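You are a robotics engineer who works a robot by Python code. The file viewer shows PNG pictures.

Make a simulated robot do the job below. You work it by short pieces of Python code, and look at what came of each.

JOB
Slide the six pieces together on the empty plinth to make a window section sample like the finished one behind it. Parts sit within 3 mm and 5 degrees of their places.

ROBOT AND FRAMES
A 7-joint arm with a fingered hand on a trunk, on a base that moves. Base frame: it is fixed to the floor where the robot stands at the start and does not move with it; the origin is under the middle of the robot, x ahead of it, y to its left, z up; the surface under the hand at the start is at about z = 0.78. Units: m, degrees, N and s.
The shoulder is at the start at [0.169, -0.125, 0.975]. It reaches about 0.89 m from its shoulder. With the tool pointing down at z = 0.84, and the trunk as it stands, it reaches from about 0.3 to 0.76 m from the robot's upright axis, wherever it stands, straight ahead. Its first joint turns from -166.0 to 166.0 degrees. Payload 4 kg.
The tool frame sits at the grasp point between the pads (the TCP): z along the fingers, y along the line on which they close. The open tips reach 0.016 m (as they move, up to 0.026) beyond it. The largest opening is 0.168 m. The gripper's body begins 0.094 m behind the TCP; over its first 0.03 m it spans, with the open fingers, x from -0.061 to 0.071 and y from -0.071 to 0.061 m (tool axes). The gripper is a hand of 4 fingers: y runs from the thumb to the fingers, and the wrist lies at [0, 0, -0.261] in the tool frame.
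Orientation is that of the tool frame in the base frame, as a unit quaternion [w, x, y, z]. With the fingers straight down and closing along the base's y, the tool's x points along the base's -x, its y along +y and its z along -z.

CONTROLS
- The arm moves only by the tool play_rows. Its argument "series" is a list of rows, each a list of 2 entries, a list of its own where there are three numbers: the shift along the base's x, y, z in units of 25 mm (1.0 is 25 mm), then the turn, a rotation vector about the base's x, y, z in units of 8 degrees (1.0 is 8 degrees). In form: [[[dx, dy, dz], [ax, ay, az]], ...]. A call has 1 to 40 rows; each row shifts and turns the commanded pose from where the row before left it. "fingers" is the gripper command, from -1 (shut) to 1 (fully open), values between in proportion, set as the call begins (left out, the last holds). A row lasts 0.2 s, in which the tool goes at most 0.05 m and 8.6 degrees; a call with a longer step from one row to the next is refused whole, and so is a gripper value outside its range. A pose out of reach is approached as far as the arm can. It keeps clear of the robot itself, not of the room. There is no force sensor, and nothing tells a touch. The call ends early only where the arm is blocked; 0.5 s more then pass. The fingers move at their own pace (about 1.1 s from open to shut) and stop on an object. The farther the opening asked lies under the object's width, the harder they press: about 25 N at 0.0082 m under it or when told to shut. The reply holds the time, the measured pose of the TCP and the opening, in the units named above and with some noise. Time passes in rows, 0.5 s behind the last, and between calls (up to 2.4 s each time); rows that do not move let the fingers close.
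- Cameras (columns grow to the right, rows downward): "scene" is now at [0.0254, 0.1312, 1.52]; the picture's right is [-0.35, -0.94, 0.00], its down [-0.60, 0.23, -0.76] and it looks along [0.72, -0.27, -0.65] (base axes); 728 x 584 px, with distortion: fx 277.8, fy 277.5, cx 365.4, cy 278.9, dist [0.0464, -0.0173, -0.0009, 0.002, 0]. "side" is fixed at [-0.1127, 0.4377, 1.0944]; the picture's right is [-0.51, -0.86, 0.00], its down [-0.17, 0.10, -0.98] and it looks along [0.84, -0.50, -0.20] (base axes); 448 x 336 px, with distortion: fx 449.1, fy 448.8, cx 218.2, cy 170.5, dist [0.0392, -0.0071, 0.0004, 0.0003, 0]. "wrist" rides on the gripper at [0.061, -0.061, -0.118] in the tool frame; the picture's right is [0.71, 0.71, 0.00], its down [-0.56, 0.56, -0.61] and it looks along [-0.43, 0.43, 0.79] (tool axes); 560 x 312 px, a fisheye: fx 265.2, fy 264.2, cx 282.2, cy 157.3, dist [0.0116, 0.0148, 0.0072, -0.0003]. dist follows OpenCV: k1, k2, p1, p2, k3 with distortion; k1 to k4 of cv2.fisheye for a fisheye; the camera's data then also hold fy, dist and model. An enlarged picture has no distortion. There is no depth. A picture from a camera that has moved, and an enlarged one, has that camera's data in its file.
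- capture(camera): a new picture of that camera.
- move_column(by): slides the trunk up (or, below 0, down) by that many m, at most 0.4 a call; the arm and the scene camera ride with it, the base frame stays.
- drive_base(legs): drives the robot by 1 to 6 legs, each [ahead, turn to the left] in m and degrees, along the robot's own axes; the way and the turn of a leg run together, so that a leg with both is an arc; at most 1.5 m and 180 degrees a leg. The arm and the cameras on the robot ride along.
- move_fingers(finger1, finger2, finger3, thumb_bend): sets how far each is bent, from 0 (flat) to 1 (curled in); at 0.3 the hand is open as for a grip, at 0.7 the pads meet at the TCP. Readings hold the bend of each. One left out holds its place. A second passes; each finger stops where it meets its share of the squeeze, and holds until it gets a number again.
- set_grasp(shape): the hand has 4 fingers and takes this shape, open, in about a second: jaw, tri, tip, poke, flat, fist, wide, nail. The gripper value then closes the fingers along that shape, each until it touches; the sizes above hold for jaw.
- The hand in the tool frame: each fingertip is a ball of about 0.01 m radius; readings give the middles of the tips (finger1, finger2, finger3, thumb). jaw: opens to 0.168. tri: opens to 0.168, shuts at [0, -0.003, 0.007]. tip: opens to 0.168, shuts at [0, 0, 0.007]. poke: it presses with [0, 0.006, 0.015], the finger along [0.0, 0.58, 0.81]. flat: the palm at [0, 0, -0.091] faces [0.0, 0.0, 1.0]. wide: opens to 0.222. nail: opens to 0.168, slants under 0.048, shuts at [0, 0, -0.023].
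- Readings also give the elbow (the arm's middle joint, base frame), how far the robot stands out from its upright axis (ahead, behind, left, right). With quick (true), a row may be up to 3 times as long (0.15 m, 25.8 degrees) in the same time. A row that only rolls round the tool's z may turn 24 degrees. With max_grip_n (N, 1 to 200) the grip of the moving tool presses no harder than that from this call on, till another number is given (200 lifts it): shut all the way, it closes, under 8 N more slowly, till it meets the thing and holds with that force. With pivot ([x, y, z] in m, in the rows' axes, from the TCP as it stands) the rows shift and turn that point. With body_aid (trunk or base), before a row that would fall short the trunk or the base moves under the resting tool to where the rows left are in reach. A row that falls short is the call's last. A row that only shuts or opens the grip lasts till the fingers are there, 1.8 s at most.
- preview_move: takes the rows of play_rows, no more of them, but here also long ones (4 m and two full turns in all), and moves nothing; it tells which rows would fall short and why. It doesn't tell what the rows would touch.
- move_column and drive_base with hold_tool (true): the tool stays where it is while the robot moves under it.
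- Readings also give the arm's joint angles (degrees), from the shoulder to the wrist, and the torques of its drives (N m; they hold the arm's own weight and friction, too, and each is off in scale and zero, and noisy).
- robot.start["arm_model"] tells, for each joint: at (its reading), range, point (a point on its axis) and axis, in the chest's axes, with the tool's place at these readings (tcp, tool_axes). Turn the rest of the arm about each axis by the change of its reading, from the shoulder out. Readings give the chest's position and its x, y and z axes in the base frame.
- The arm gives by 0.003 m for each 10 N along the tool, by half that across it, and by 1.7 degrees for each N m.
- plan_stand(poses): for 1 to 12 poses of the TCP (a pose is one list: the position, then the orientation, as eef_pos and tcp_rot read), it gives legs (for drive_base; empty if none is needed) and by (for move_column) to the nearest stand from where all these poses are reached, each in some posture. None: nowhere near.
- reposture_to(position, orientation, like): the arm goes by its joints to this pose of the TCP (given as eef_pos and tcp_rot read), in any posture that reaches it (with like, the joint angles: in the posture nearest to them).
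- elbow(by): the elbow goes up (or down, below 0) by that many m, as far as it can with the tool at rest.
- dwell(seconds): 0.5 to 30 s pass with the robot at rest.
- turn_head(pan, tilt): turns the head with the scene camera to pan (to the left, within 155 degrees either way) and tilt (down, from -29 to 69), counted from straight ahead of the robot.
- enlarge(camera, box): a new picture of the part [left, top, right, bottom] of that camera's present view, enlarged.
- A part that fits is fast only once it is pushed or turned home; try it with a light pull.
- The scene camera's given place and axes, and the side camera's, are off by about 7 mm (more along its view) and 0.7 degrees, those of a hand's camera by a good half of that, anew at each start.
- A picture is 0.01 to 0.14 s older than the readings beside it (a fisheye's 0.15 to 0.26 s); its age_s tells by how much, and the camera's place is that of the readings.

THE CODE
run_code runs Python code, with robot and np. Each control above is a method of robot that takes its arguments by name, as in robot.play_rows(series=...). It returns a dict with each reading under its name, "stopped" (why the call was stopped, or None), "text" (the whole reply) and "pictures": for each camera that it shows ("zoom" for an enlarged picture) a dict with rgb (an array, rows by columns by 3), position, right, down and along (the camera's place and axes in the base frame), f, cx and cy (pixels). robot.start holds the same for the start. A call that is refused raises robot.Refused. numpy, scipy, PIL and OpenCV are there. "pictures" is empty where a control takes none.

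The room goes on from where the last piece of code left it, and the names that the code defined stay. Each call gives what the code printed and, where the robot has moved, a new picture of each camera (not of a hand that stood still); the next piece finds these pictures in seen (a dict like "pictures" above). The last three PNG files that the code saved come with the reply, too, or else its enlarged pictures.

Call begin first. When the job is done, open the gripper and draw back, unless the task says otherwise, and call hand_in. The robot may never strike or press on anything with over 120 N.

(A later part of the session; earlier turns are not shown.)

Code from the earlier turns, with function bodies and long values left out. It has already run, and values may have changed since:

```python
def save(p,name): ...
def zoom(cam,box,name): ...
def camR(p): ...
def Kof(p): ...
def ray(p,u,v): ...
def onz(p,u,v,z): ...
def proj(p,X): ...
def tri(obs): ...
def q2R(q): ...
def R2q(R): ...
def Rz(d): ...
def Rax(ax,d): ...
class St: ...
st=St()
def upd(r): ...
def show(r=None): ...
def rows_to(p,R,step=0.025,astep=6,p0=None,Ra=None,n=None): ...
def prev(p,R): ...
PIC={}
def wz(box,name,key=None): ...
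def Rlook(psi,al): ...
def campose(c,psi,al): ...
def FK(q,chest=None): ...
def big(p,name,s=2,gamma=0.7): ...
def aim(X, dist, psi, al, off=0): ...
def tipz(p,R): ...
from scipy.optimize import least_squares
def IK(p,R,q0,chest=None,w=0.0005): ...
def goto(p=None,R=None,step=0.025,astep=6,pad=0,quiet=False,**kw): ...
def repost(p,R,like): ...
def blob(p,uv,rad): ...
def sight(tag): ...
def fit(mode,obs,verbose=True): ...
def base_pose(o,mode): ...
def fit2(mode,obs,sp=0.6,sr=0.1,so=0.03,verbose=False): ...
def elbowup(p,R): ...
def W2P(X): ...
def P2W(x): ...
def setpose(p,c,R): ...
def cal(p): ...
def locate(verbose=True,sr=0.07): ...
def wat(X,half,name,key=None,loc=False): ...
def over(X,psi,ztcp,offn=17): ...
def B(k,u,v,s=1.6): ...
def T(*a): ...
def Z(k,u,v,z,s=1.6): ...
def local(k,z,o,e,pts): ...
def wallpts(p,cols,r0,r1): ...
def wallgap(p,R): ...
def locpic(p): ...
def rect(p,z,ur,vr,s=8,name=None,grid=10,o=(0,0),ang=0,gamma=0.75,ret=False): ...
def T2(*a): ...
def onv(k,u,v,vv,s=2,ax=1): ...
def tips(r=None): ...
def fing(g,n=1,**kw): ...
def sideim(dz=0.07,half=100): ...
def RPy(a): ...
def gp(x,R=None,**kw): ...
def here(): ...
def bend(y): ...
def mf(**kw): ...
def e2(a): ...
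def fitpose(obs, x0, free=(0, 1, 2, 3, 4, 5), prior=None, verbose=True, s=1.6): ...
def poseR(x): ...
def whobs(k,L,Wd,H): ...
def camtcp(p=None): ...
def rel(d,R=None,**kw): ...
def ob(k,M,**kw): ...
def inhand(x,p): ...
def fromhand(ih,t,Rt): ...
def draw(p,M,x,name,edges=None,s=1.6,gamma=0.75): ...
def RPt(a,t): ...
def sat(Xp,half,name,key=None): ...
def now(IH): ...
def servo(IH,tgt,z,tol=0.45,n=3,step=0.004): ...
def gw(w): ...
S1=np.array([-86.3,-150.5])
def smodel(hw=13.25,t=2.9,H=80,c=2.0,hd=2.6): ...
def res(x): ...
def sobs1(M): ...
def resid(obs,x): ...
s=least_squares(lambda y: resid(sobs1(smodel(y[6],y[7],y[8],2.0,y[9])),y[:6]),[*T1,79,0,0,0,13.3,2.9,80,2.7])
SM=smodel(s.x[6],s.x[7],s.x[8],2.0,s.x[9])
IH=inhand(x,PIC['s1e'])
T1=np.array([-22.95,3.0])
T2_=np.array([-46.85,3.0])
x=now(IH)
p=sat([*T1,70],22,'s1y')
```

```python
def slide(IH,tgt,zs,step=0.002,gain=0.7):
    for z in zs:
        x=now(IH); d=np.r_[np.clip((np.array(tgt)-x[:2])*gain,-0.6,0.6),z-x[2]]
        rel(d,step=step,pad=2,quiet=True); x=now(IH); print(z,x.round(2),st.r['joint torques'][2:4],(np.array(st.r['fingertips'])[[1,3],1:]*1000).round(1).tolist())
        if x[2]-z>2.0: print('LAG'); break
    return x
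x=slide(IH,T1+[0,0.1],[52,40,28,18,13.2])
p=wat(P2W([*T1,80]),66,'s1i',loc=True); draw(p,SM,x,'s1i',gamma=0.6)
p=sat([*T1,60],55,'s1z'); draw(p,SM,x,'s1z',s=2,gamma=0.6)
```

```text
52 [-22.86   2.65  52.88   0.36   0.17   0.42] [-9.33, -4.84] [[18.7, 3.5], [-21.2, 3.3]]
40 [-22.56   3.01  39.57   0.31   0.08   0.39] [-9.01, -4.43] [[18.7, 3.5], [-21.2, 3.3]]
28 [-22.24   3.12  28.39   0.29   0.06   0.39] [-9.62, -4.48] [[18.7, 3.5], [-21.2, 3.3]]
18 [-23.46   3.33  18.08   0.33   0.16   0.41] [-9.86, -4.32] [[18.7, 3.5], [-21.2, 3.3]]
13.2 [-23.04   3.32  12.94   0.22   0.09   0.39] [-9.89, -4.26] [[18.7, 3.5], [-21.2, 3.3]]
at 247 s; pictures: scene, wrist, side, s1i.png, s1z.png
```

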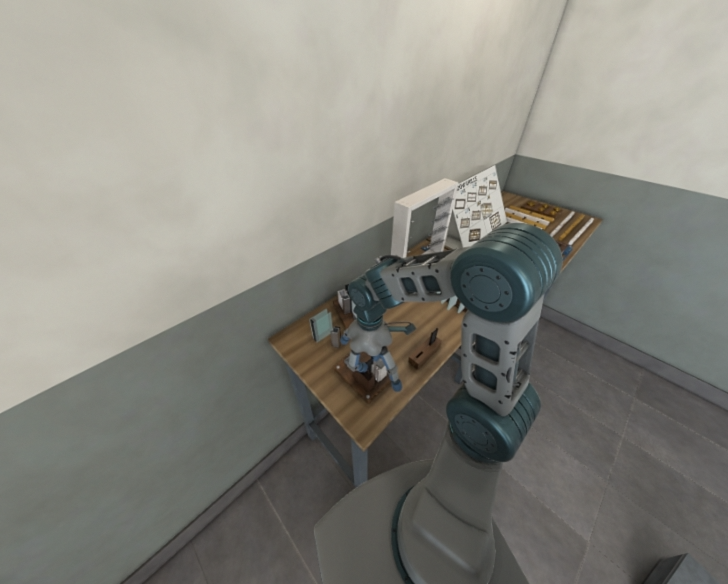

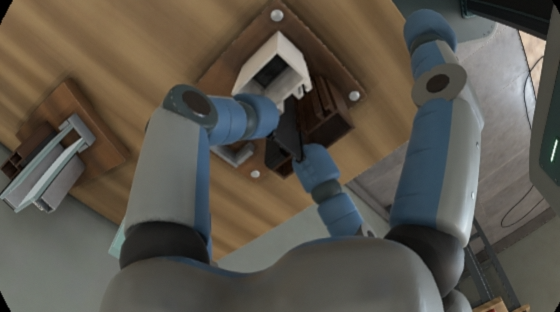

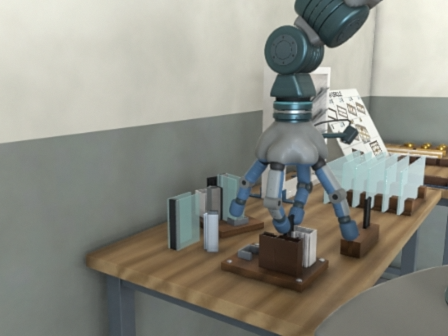

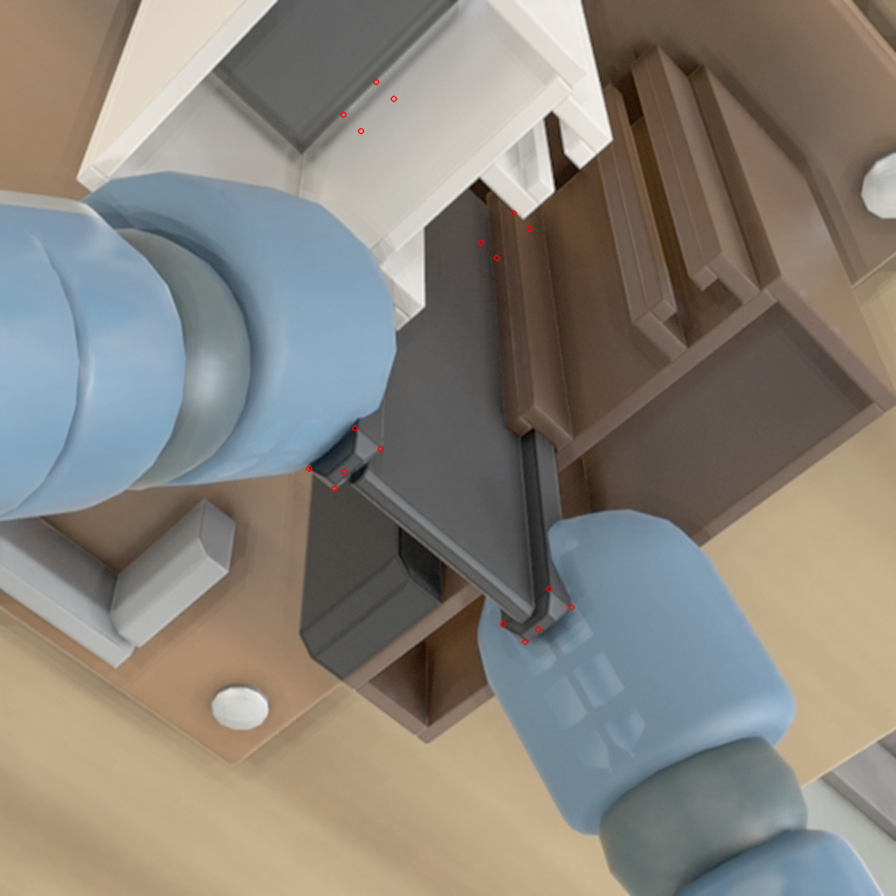

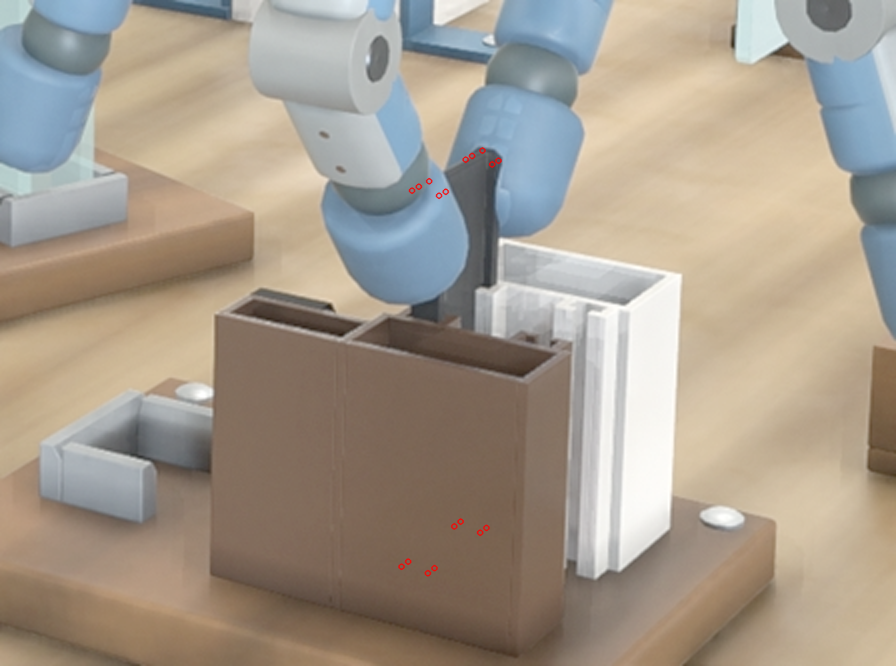

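```python
fing(gw(38),5); tips()
rel([0,0,35],step=0.007,quiet=True); rel([0,0,40],quiet=True)
p=sat([*T1,60],55,'s1r')
S2=np.array([-85.3,-213.6])
gp([S2[0]-3,S2[1]-1,165],quiet=True)
rel([0,0,-55],step=0.012,pad=3); tips()
print(camtcp()[0])
p=wat(P2W([*S2,65]),52,'s2a')
p=sat([*S2,70],40,'s2s')
```

```text
w 0.0381 bend [0.05, 0.61, 0.05, 0.61] tips [[122.7, 0.7, -11.9], [-0.1, 27.8, 6.3], [-122.9, 0.3, -11.9], [0.6, -28.6, 6.9]]
t 255.2 pos [ 0.4589 -0.2385  0.8887] err mm [ 2.998   1.0516 -0.8   ] rot err [ 0.22  0.05 -0.04] w 0.0381 stopped None
  J [71.3, -58.2, 16.1, 111.8, -0.2, 52.3, -127.5] tq [0.82, -0.11, -13.07, -4.62, 0.04, 0.04, 0.04] chest [0.0006, 0.0004, 1.0561]
w 0.0381 bend [0.05, 0.61, 0.05, 0.61] tips [[124.1, -0.1, -11.8], [-0.1, 27.8, 6.3], [-124.3, -0.3, -11.6], [0.6, -28.6, 6.9]]
[ -84.7439 -213.6422  109.2294]
at 255 s; pictures: scene, wrist, side, s1r.png, s2a.png, s2s.png
```

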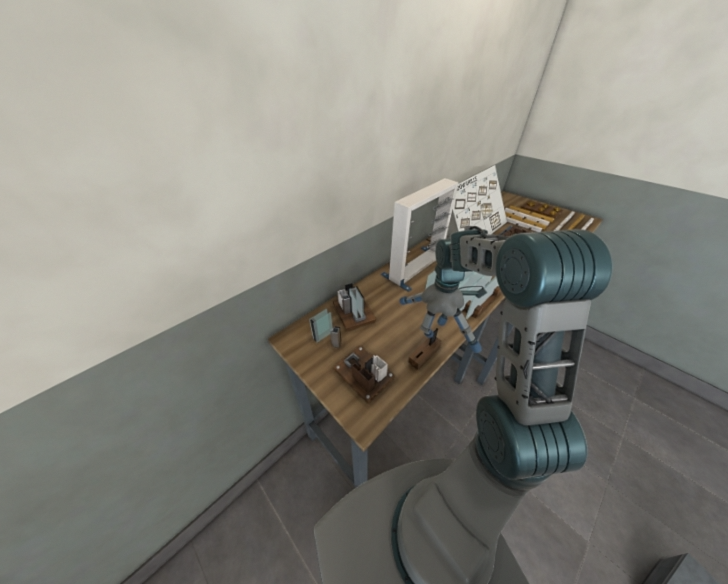

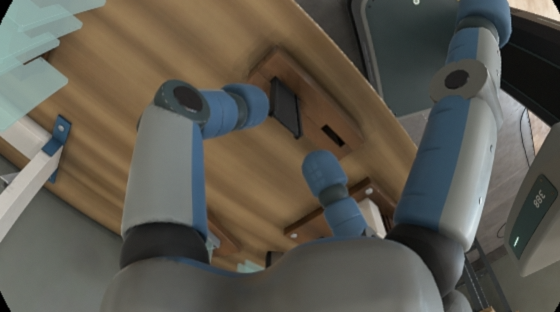

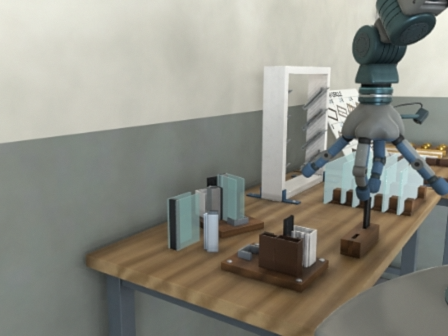

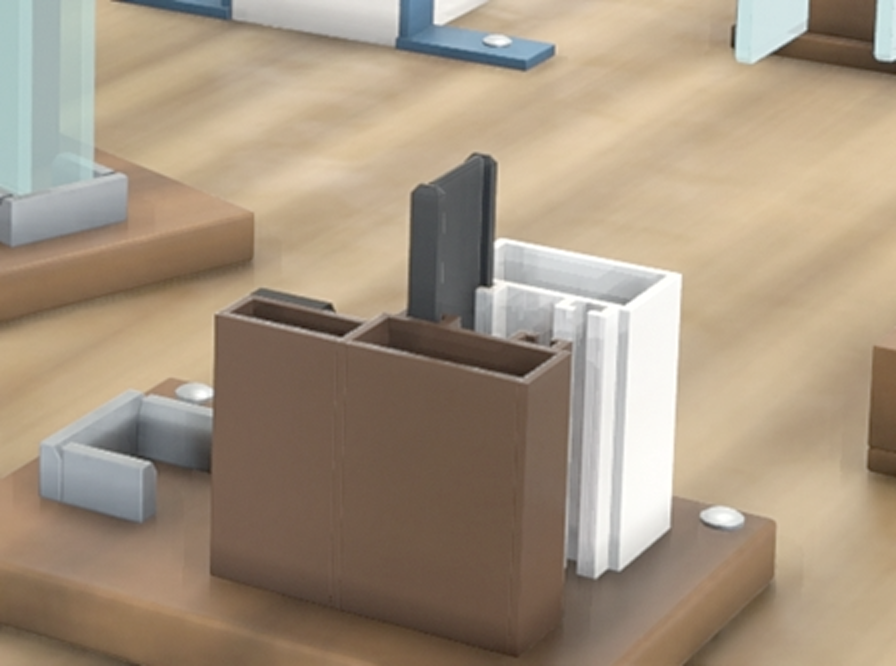

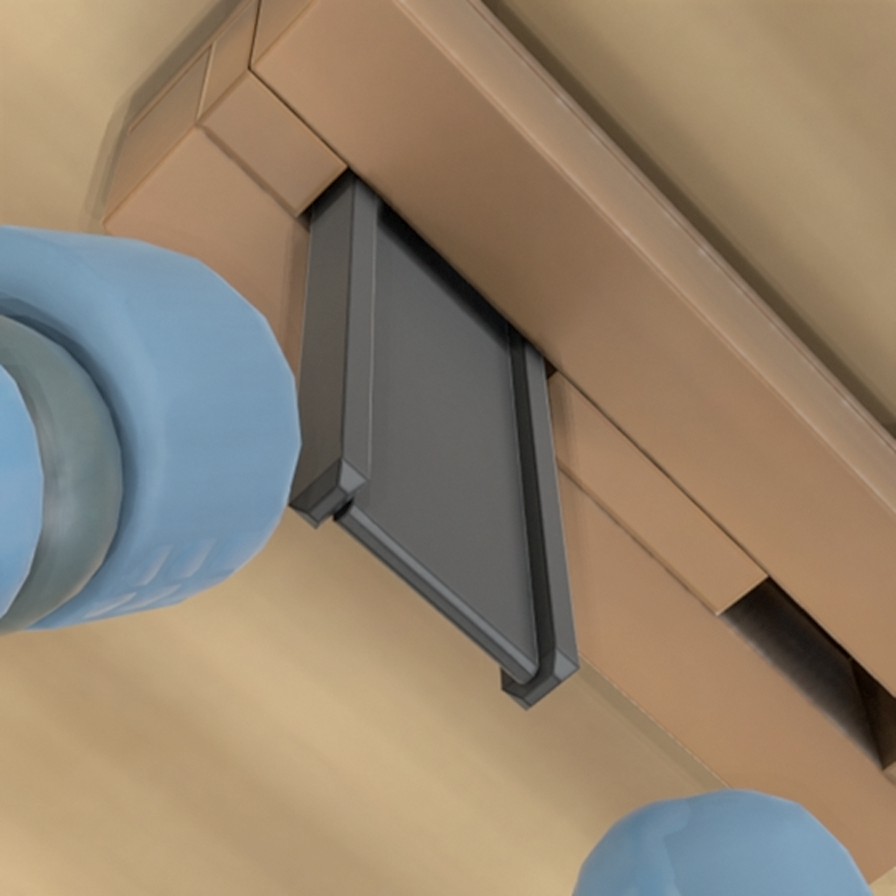

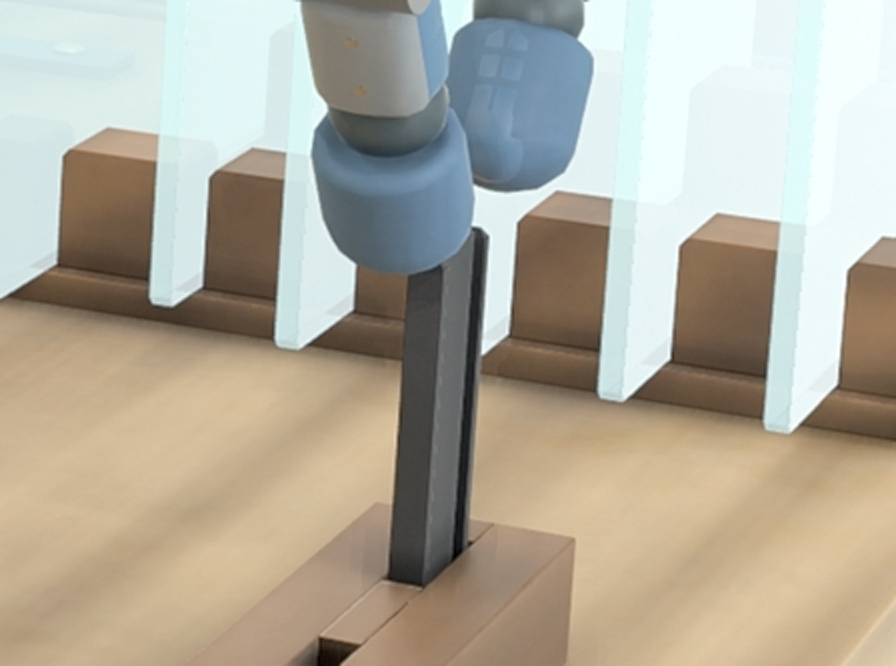

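```python
o1=ob('s2a',SM,tmm=(341,458),tpm=(290,505),timm=(367,482),tipm=(316,528),tmp=(579,667),tpp=(527,709),tipp=(501,688))
xa=fitpose(o1,[*S2,4,0,0,0],free=(0,1,2,5)); xb=fitpose(o1,[*S2,4,0,0,0],free=(0,1,5))
ob1=ob('s1b',SM,tmm=(340,507),tpm=(283,554),timm=(368,531),tipm=(311,578),tmp=(591,716),tpp=(537,758),tipp=(508,738))
x1=fitpose(ob1,[*S1,4,0,0,0],free=(0,1,2,5)); x1b=fitpose(ob1,[*S1,4,0,0,0],free=(0,1,5))
print(inhand(x1,PIC['s1b'])[0],inhand(x1b,PIC['s1b'])[0])
t,Rt=camtcp(PIC['s2a']); top=xb[:3]+[0,0,73]; print(top-t)
d=top-t; rel([d[0],d[1],83.8-t[2]],step=0.006,pad=3); print(camtcp()[0])
p=wat(P2W([*S2,62]),56,'s2b')
```

```text
pose [ -83.65 -213.22    2.94    0.      0.      0.12] res [0.07 0.08 0.07 0.07 0.11 0.03 0.11]
pose [ -84.08 -213.66    4.      0.      0.      0.06] res [0.13 0.16 0.07 0.   0.12 0.07 0.16]
pose [ -84.13 -149.31    3.43    0.      0.      0.02] res [0.14 0.01 0.02 0.13 0.11 0.1  0.16]
pose [ -84.41 -149.6     4.      0.      0.     -0.03] res [0.18 0.04 0.04 0.1  0.14 0.09 0.17]
[-0.3481 -0.0888 80.3119] [-0.0683 -0.3792 79.7371]
[  0.6594  -0.0202 -32.2294]
t 256.9 pos [ 0.4592 -0.236   0.863 ] err mm [ 2.6897  3.2962 -1.0706] rot err [ 0.22  0.05 -0.04] w 0.0381 stopped None
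  J [71.2, -58.2, 19.0, 113.3, -0.2, 47.8, -127.4] tq [0.86, -0.04, -13.38, -4.47, 0.01, 0.01, 0.02] chest [0.0006, 0.0004, 1.0561]
[ -84.296  -213.4729   83.6842]
at 257 s; pictures: scene, wrist, side, s2b.png
```

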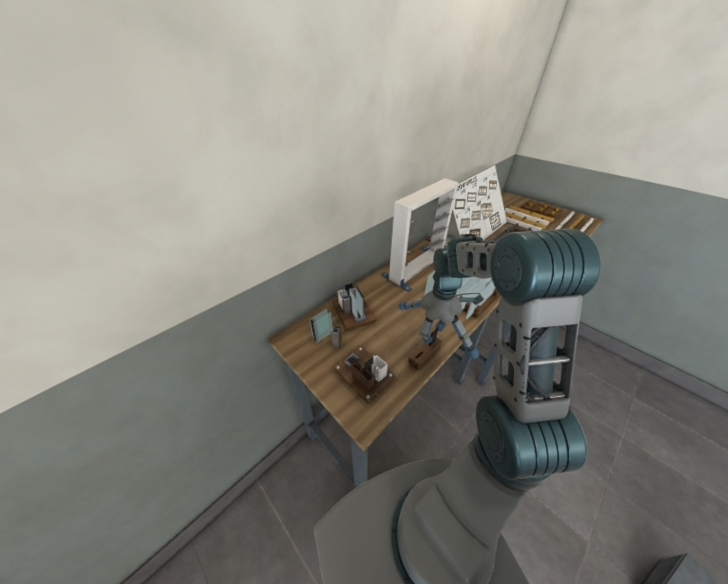

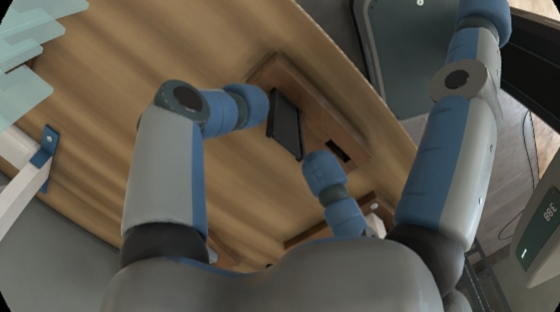

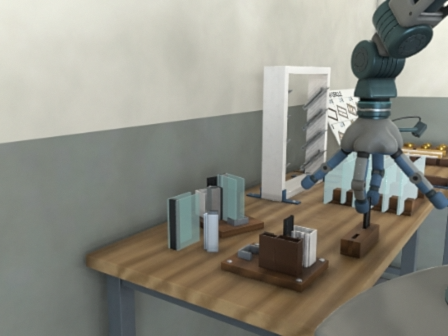

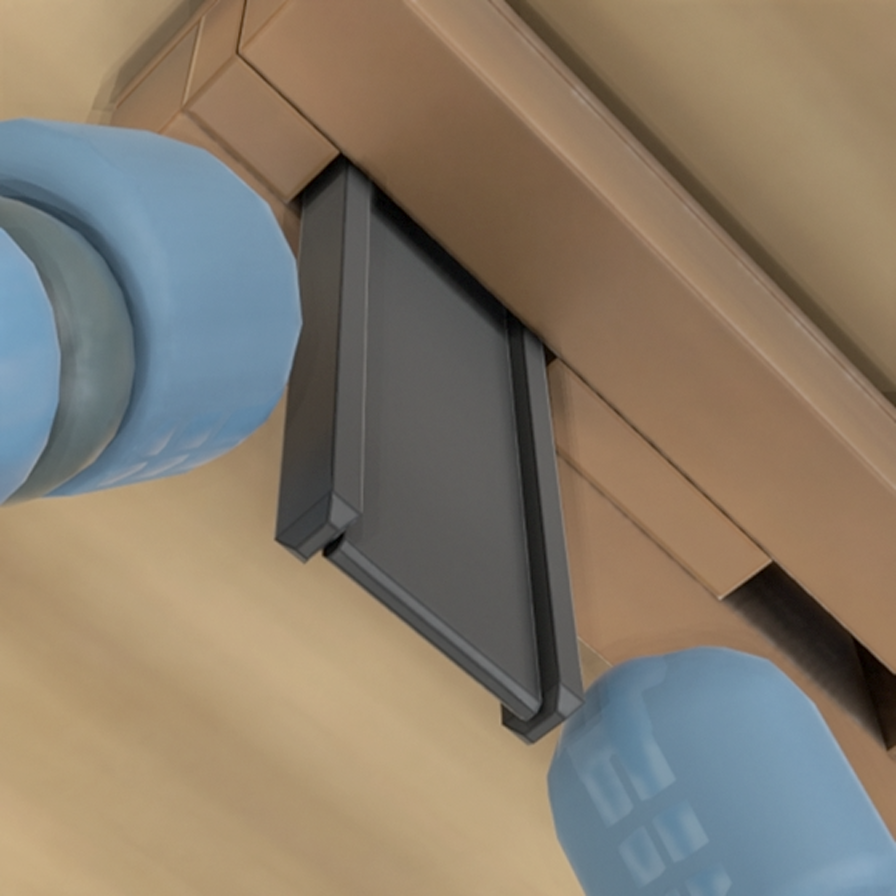

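```python
o1=ob('s2b',SM,tmm=(333,491),tpm=(275,539),timm=(361,515),tipm=(303,563),tmp=(584,702),tpp=(529,744),tipp=(501,723))
xa=fitpose(o1,[*S2,4,0,0,0],free=(0,1,2,5)); ih=inhand(xa,PIC['s2b'])[0]; print(ih)
assert abs(ih[0])<1.0 and abs(ih[1])<1.2
fing(gw(29),2); tips()
fing(gw(21.5),3); tips()
rel([0,0,35],step=0.004,quiet=True); tips()
rel([0,0,70],step=0.015,quiet=True)
gp([T2_[0]-3,T2_[1]-1,188],step=0.02,quiet=True)
rel([0,0,-30],step=0.008,pad=3); tips(); locate()
p=wat(P2W([*T2_,112]),66,'s2e',loc=True)
p=sat([*T2_,108],50,'s2v')
p=wat(P2W([*T2_,76]),32,'s2f',loc=True); big(p,'s2f',1.6,0.55)
p=sat([*T2_,74],22,None,key='s2w')
```

```text
pose [ -83.99 -213.86    3.14    0.      0.     -0.04] res [0.18 0.07 0.07 0.17 0.11 0.05 0.12]
[-0.3118 -0.6307 80.5391]
w 0.0328 bend [0.19, 0.66, 0.19, 0.62] tips [[107.4, 0.2, 0.9], [-0.5, 18.3, 4.6], [-107.4, -0.3, 0.6], [0.2, -21.8, 4.0]]
w 0.0326 bend [0.26, 0.67, 0.26, 0.62] tips [[98.0, 0.0, 5.7], [-0.5, 18.3, 4.6], [-97.7, 0.1, 4.4], [-0.1, -21.9, 4.0]]
w 0.0326 bend [0.27, 0.67, 0.27, 0.62] tips [[98.0, 0.0, 5.7], [-0.5, 18.3, 4.6], [-97.7, 0.1, 4.4], [-0.1, -21.9, 4.0]]
t 267.0 pos [ 0.4038 -0.0256  0.9374] err mm [ 2.8455  0.9381 -0.1   ] rot err [ 0.11  0.02 -0.16] w 0.0321 stopped None
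  J [56.5, -80.6, -4.6, 126.7, -0.3, 57.9, -90.2] tq [0.76, -0.05, -7.88, -5.08, 0.01, 0.05, 0.02] chest [-0.0002, 0.0003, 1.0552]
w 0.0321 bend [0.27, 0.67, 0.27, 0.62] tips [[97.7, 0.2, 6.3], [-0.4, 17.8, 4.7], [-98.0, 0.1, 5.2], [-0.1, -21.9, 4.0]]
n 3 tcpP [-47.15   3.01 157.51] true-cmd [ 1.2  -0.24  0.01] rot [ 0.21 -0.09  0.03] corr [-0.78  0.63 -0.02  0.07 -0.02  0.05] res 1.0
at 267 s; pictures: scene, wrist, side, s2e.png, s2v.png, s2f.png
```

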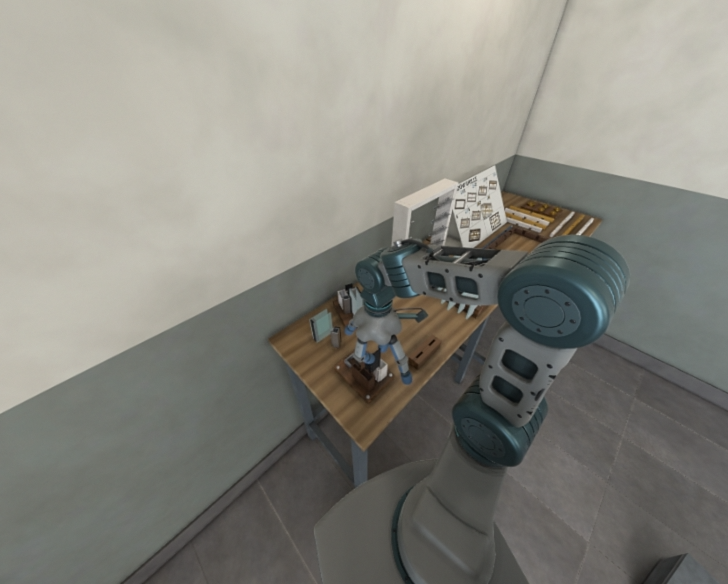

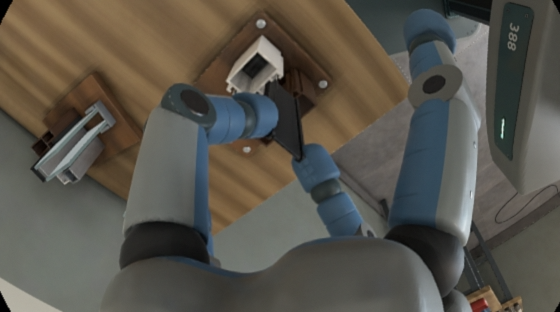

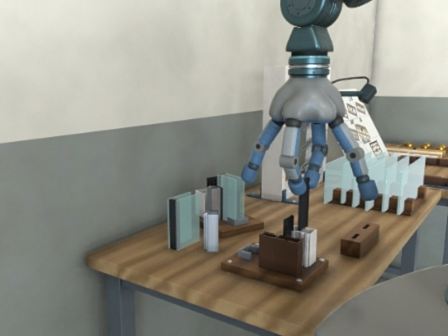

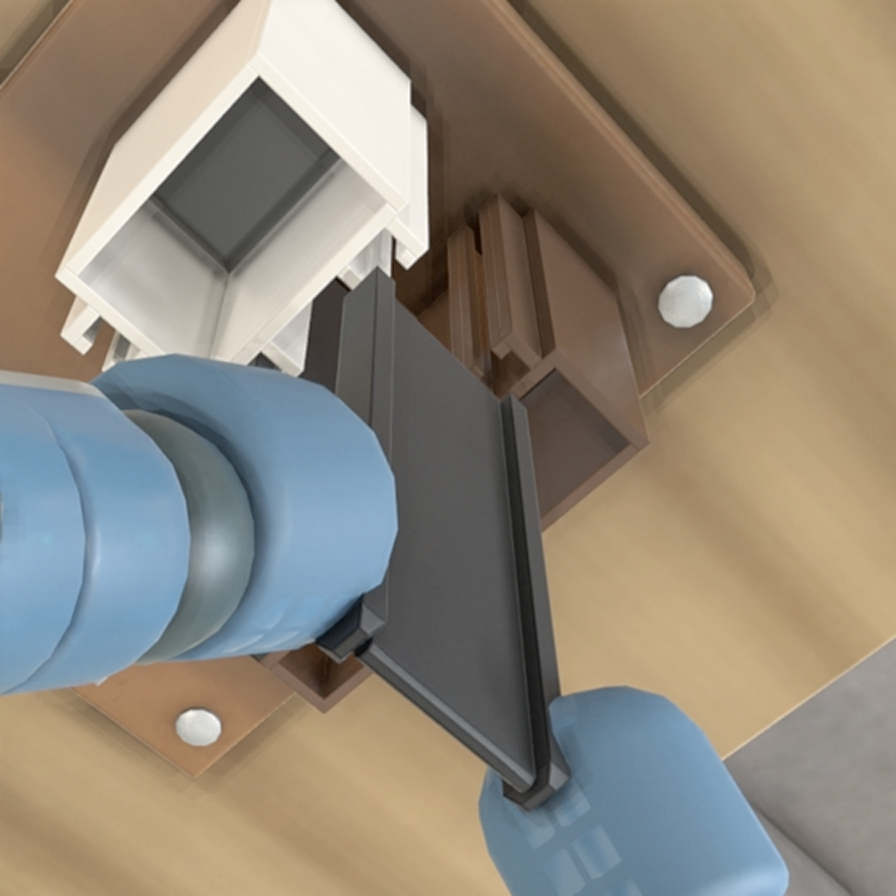

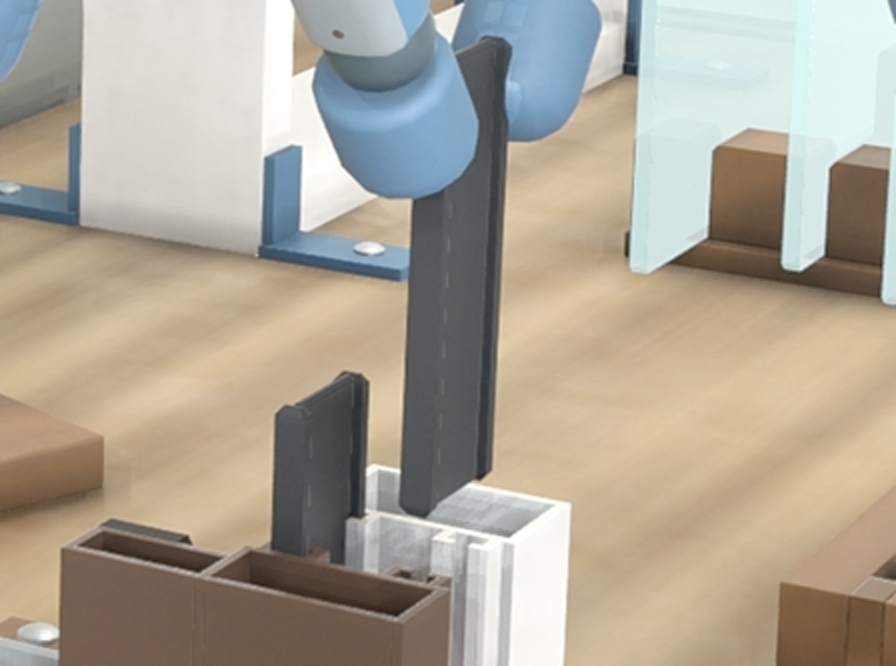

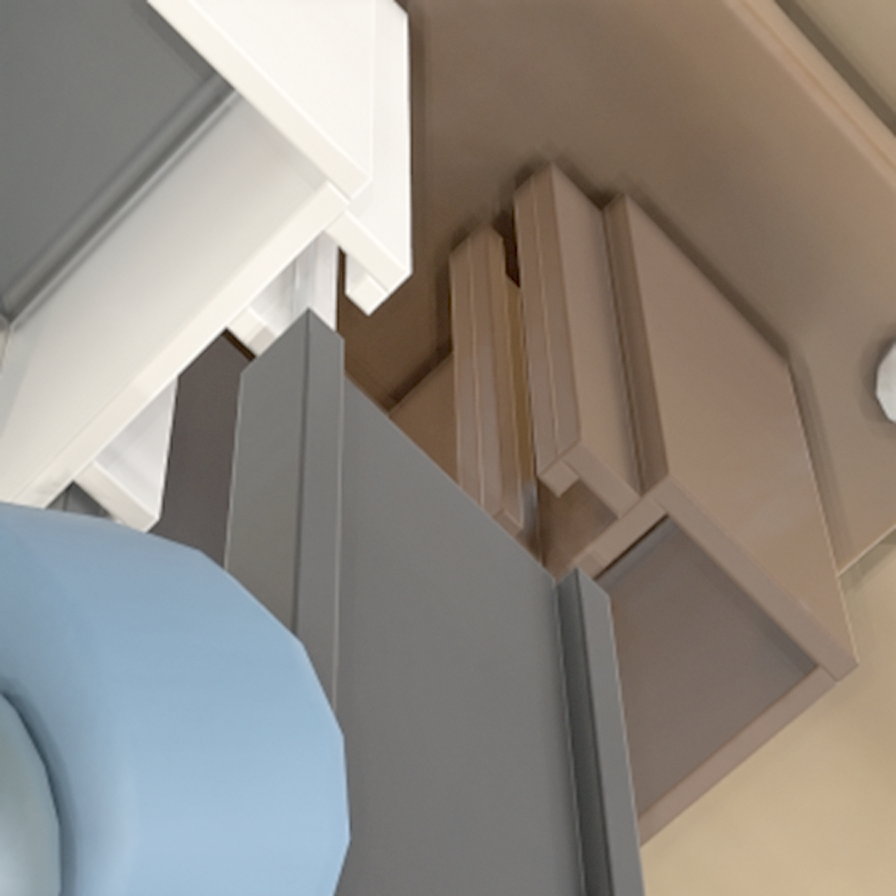

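```python
o=ob('s2f',SM,bmm=(309,308),bpm=(242,373),bimm=(343,340),bimp=(577,567),bmp=(609,596))+ob('s2e',SM,tmp=(569,777),tpp=(530,811),tipp=(503,794),tipm=(339,662),timm=(384,622))+ob('s2v',SM,bpp=(400,506),bmm=(492,472),tmm=(511,47))
x=fitpose(o,[*T2_,78,0,0,0]); IH=inhand(x,PIC['s2e']); print(IH[0])
print([Z('s2f',*q,67.25).round(2) for q in [(411,273),(368,314),(326,231),(227,327),(580,439),(537,476),(640,497),(858,662)]])
x=servo(IH,T2_+[0,-0.1],69.5,tol=0.35,n=4)
p=wat(P2W([*T2_,70]),32,'s2g',loc=True); draw(p,SM,x,'s2g',gamma=0.55)
p=sat([*T2_,70],22,'s2x'); draw(p,SM,x,'s2x',s=2,gamma=0.6)
```

```text
pose [-46.81   2.18  77.91   0.03  -0.16   0.26] res [0.09 0.15 0.01 0.14 0.1  0.2  0.4  0.16 0.12 0.08 0.23 0.4  0.28]
[-0.2171 -1.1247 79.5957]
[array([-52.29,  -5.09,  67.25]), array([-48.4 ,  -5.14,  67.25]), array([-50.36, -10.89,  67.25]), array([-41.26, -11.02,  67.25]), array([-52.36,  10.86,  67.25]), array([-48.53,  10.74,  67.25]), array([-52.43,  16.73,  67.25]), array([-54.98,  36.5 ,  67.25])]
  at [-46.82   2.18  77.93   0.03  -0.17   0.26]
  at [-46.78   3.45  69.38   0.04  -0.1    0.23]
  at [-46.78   2.7   69.79   0.    -0.14   0.25]
at 269 s; pictures: scene, wrist, side, s2g.png, s2x.png
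```

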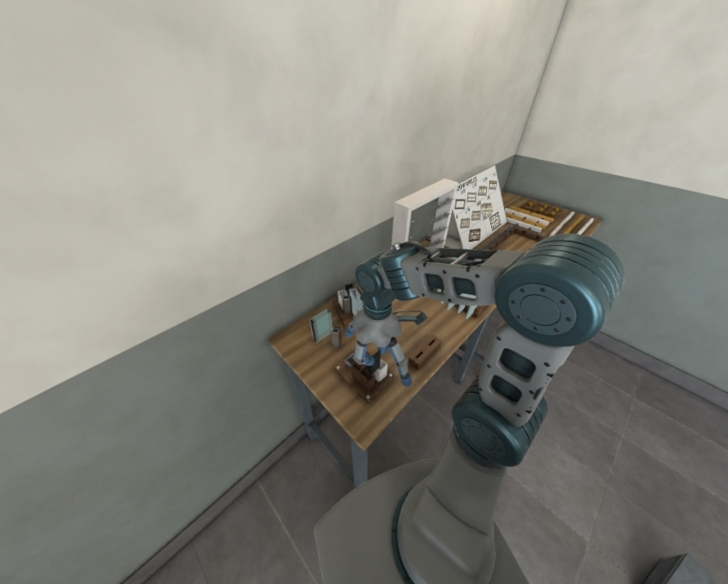

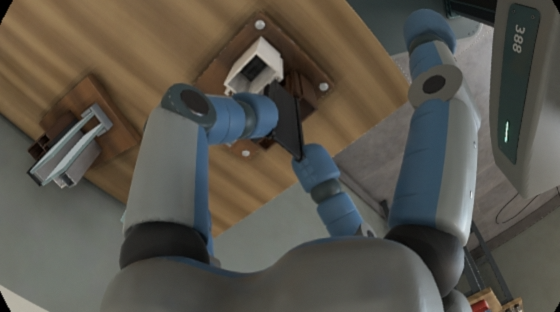

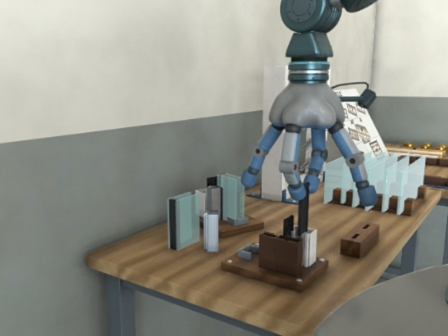

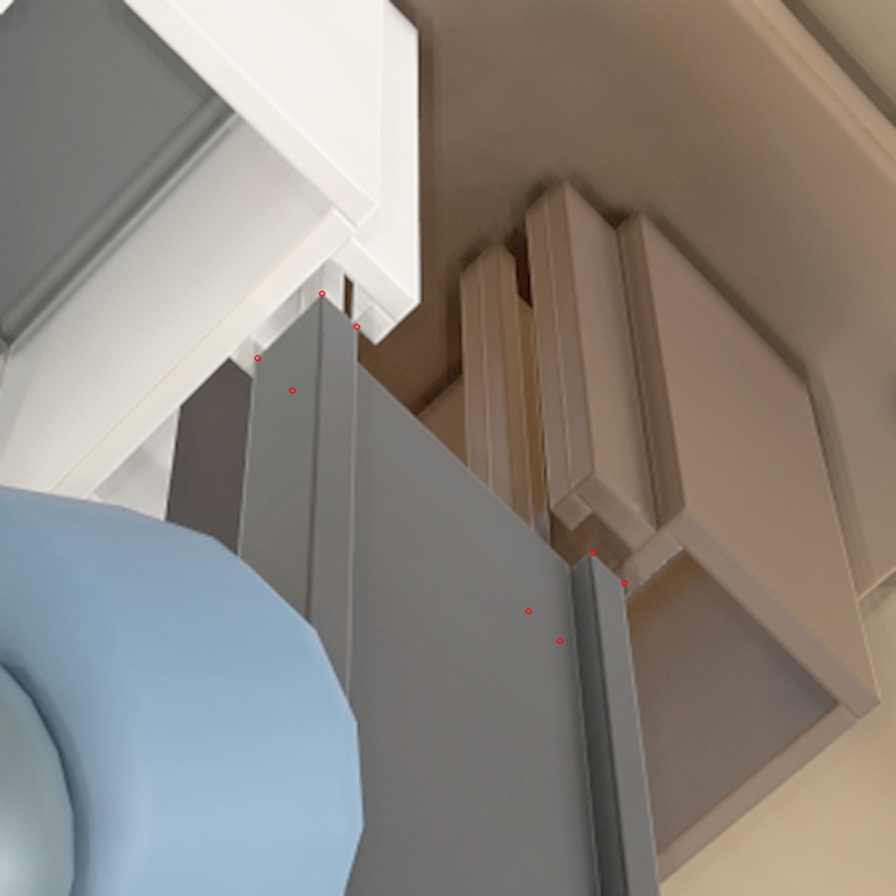

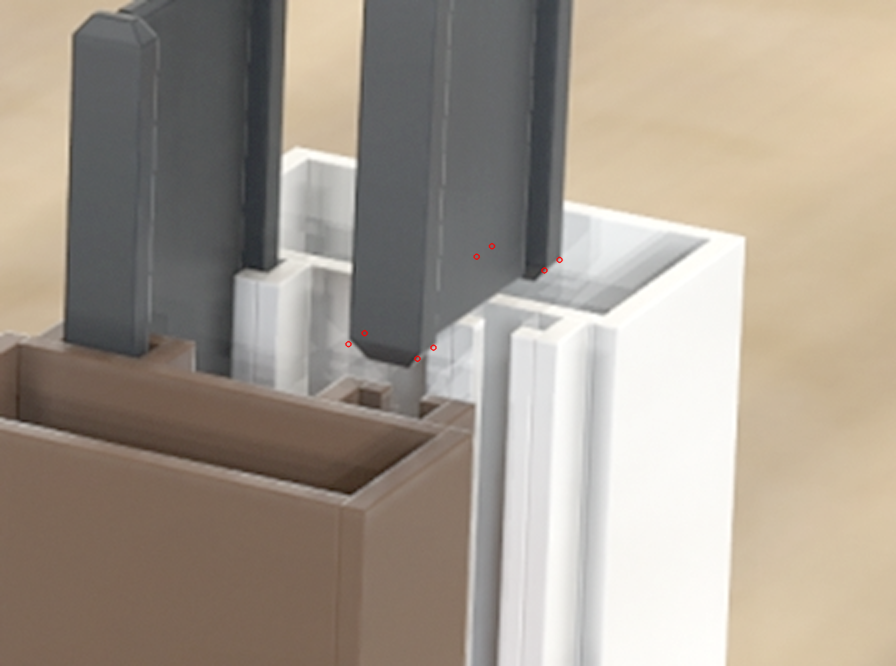

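```python
rel([0,0.1,-4],step=0.001,pad=1,quiet=True); print(now(IH).round(2),st.r['joint torques'])
rel([0,0,-3.5],step=0.001,pad=2,quiet=True); x=now(IH); print(x.round(2),st.r['joint torques']); tips()
p=wat(P2W([*T2_,70]),32,'s2h',loc=True); draw(p,SM,x,'s2h',gamma=0.55)
p=sat([*T2_,70],22,'s2y'); draw(p,SM,x,'s2y',s=2,gamma=0.6)
```

```text
[-46.4    2.71  66.59  -0.03  -0.17   0.25] [1.08, 0.31, -7.93, -4.71, -0.08, -0.02, -0.01]
[-47.32   2.11  62.04   0.01  -0.12   0.26] [0.78, 0.02, -8.2, -4.94, 0.07, 0.02, 0.03]
w 0.0321 bend [0.27, 0.67, 0.27, 0.62] tips [[97.7, 0.2, 6.3], [-0.4, 17.8, 4.7], [-98.0, 0.1, 5.2], [-0.1, -21.9, 4.0]]
at 271 s; pictures: scene, wrist, side, s2h.png, s2y.png
```

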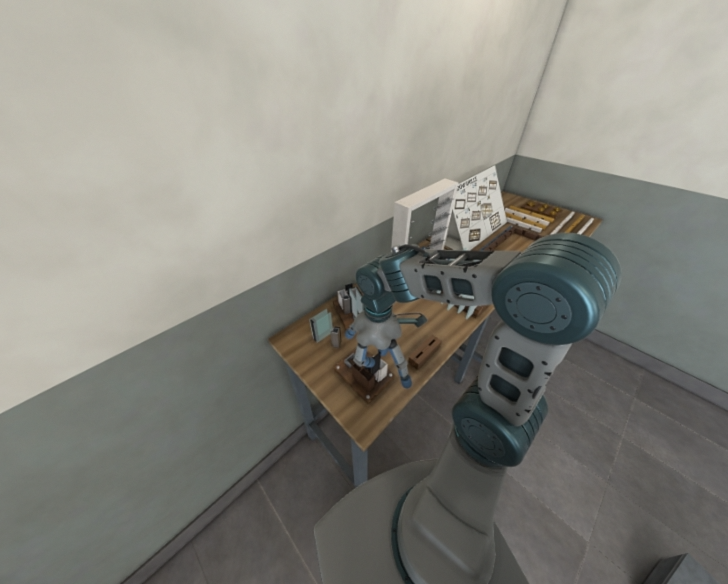

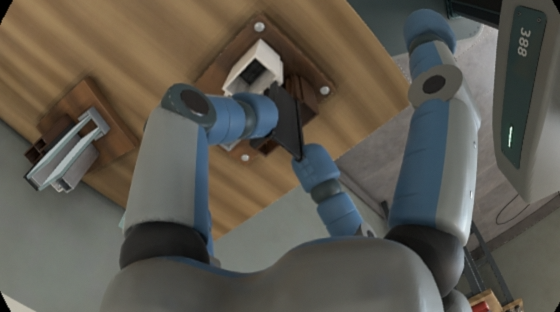

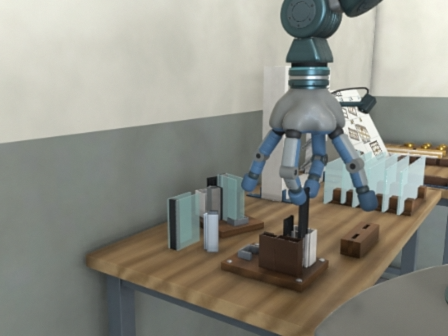

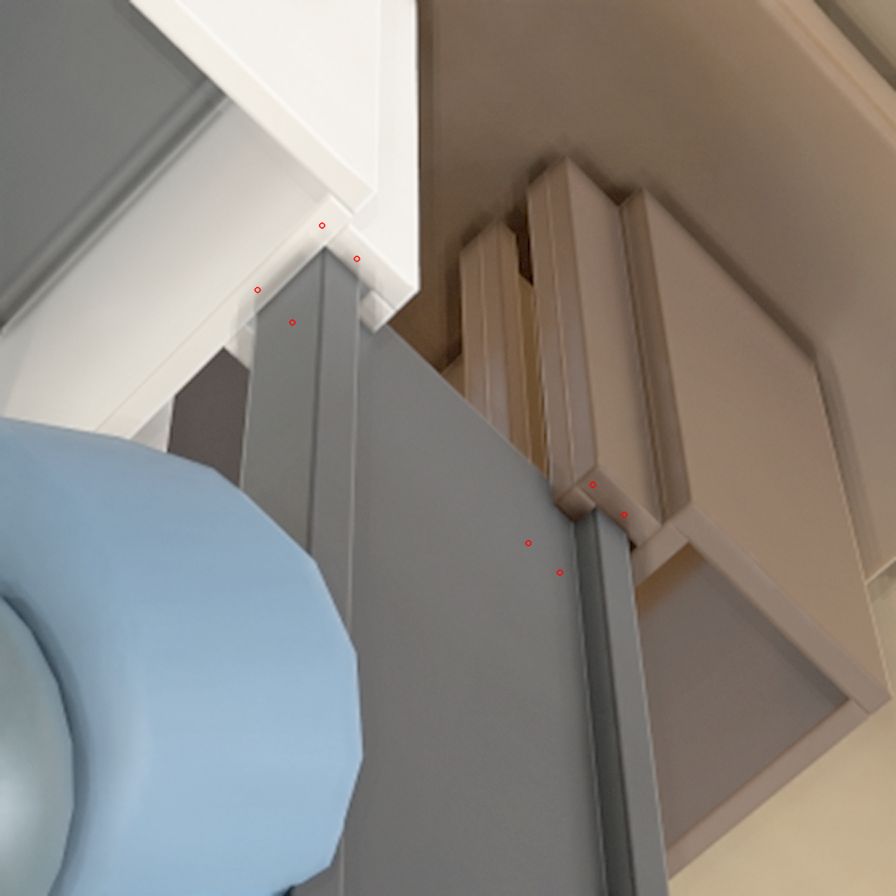

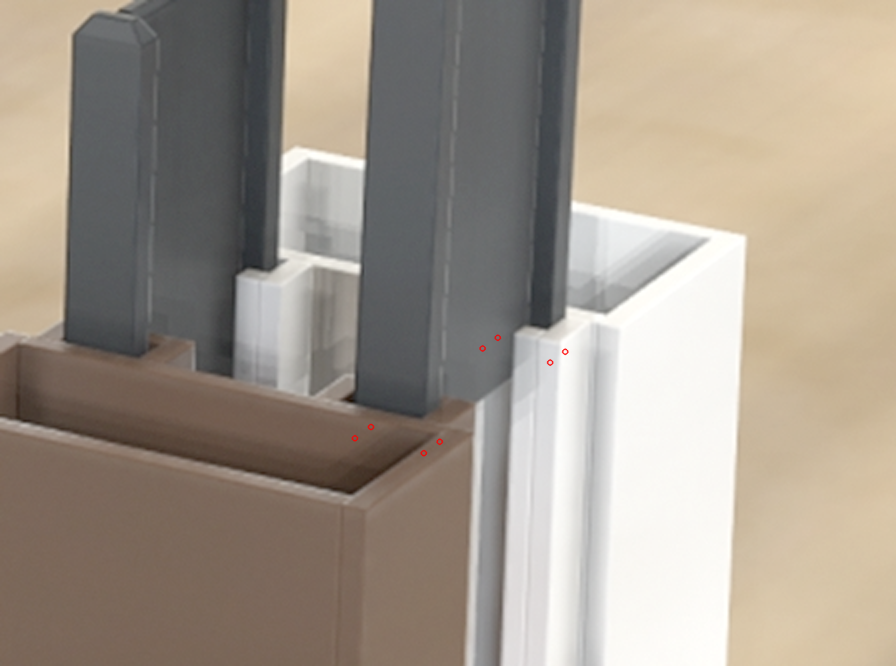

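```python
x=slide(IH,T2_+[0,-0.1],[52,40,28,18,13.0])
p=sat([*T1,60],55,'s2z'); draw(p,SM,x,'s2z',s=2,gamma=0.6)
if x[2]<14.5:
    fing(gw(38),5); tips()
    rel([0,0,35],step=0.007,quiet=True); rel([0,0,35],quiet=True,pad=3); locate()
    p=sat([*T1,60],55,'s2r')
    p=wat(P2W([-25,0,70]),62,'as2',loc=True)
```

```text
52 [-46.59   2.71  51.81  -0.01  -0.17   0.25] [-8.57, -4.78] [[17.8, 4.7], [-21.9, 4.0]]
40 [-46.71   2.65  39.79  -0.05  -0.15   0.25] [-8.81, -4.76] [[17.8, 4.7], [-21.9, 4.0]]
28 [-46.6    2.93  27.89  -0.    -0.17   0.25] [-8.92, -4.42] [[17.8, 4.7], [-21.9, 4.0]]
18 [-46.47   2.88  18.1    0.    -0.18   0.25] [-8.72, -4.22] [[17.8, 4.7], [-21.9, 4.0]]
13.0 [-46.55   2.84  12.71   0.03  -0.14   0.25] [-9.08, -4.26] [[17.8, 4.7], [-21.9, 4.0]]
w 0.0358 bend [0.27, 0.65, 0.27, 0.61] tips [[97.7, 0.2, 6.3], [0.1, 21.0, 4.7], [-98.0, 0.1, 5.2], [0.1, -24.6, 5.2]]
n 3 tcpP [-47.44   3.97 162.55] true-cmd [ 1.41 -0.4  -0.54] rot [ 0.14 -0.12  0.  ] corr [-0.01 -0.88 -0.52 -0.05 -0.14  0.04] res 1.2
at 283 s; pictures: scene, wrist, side, s2z.png, s2r.png, as2.png
```

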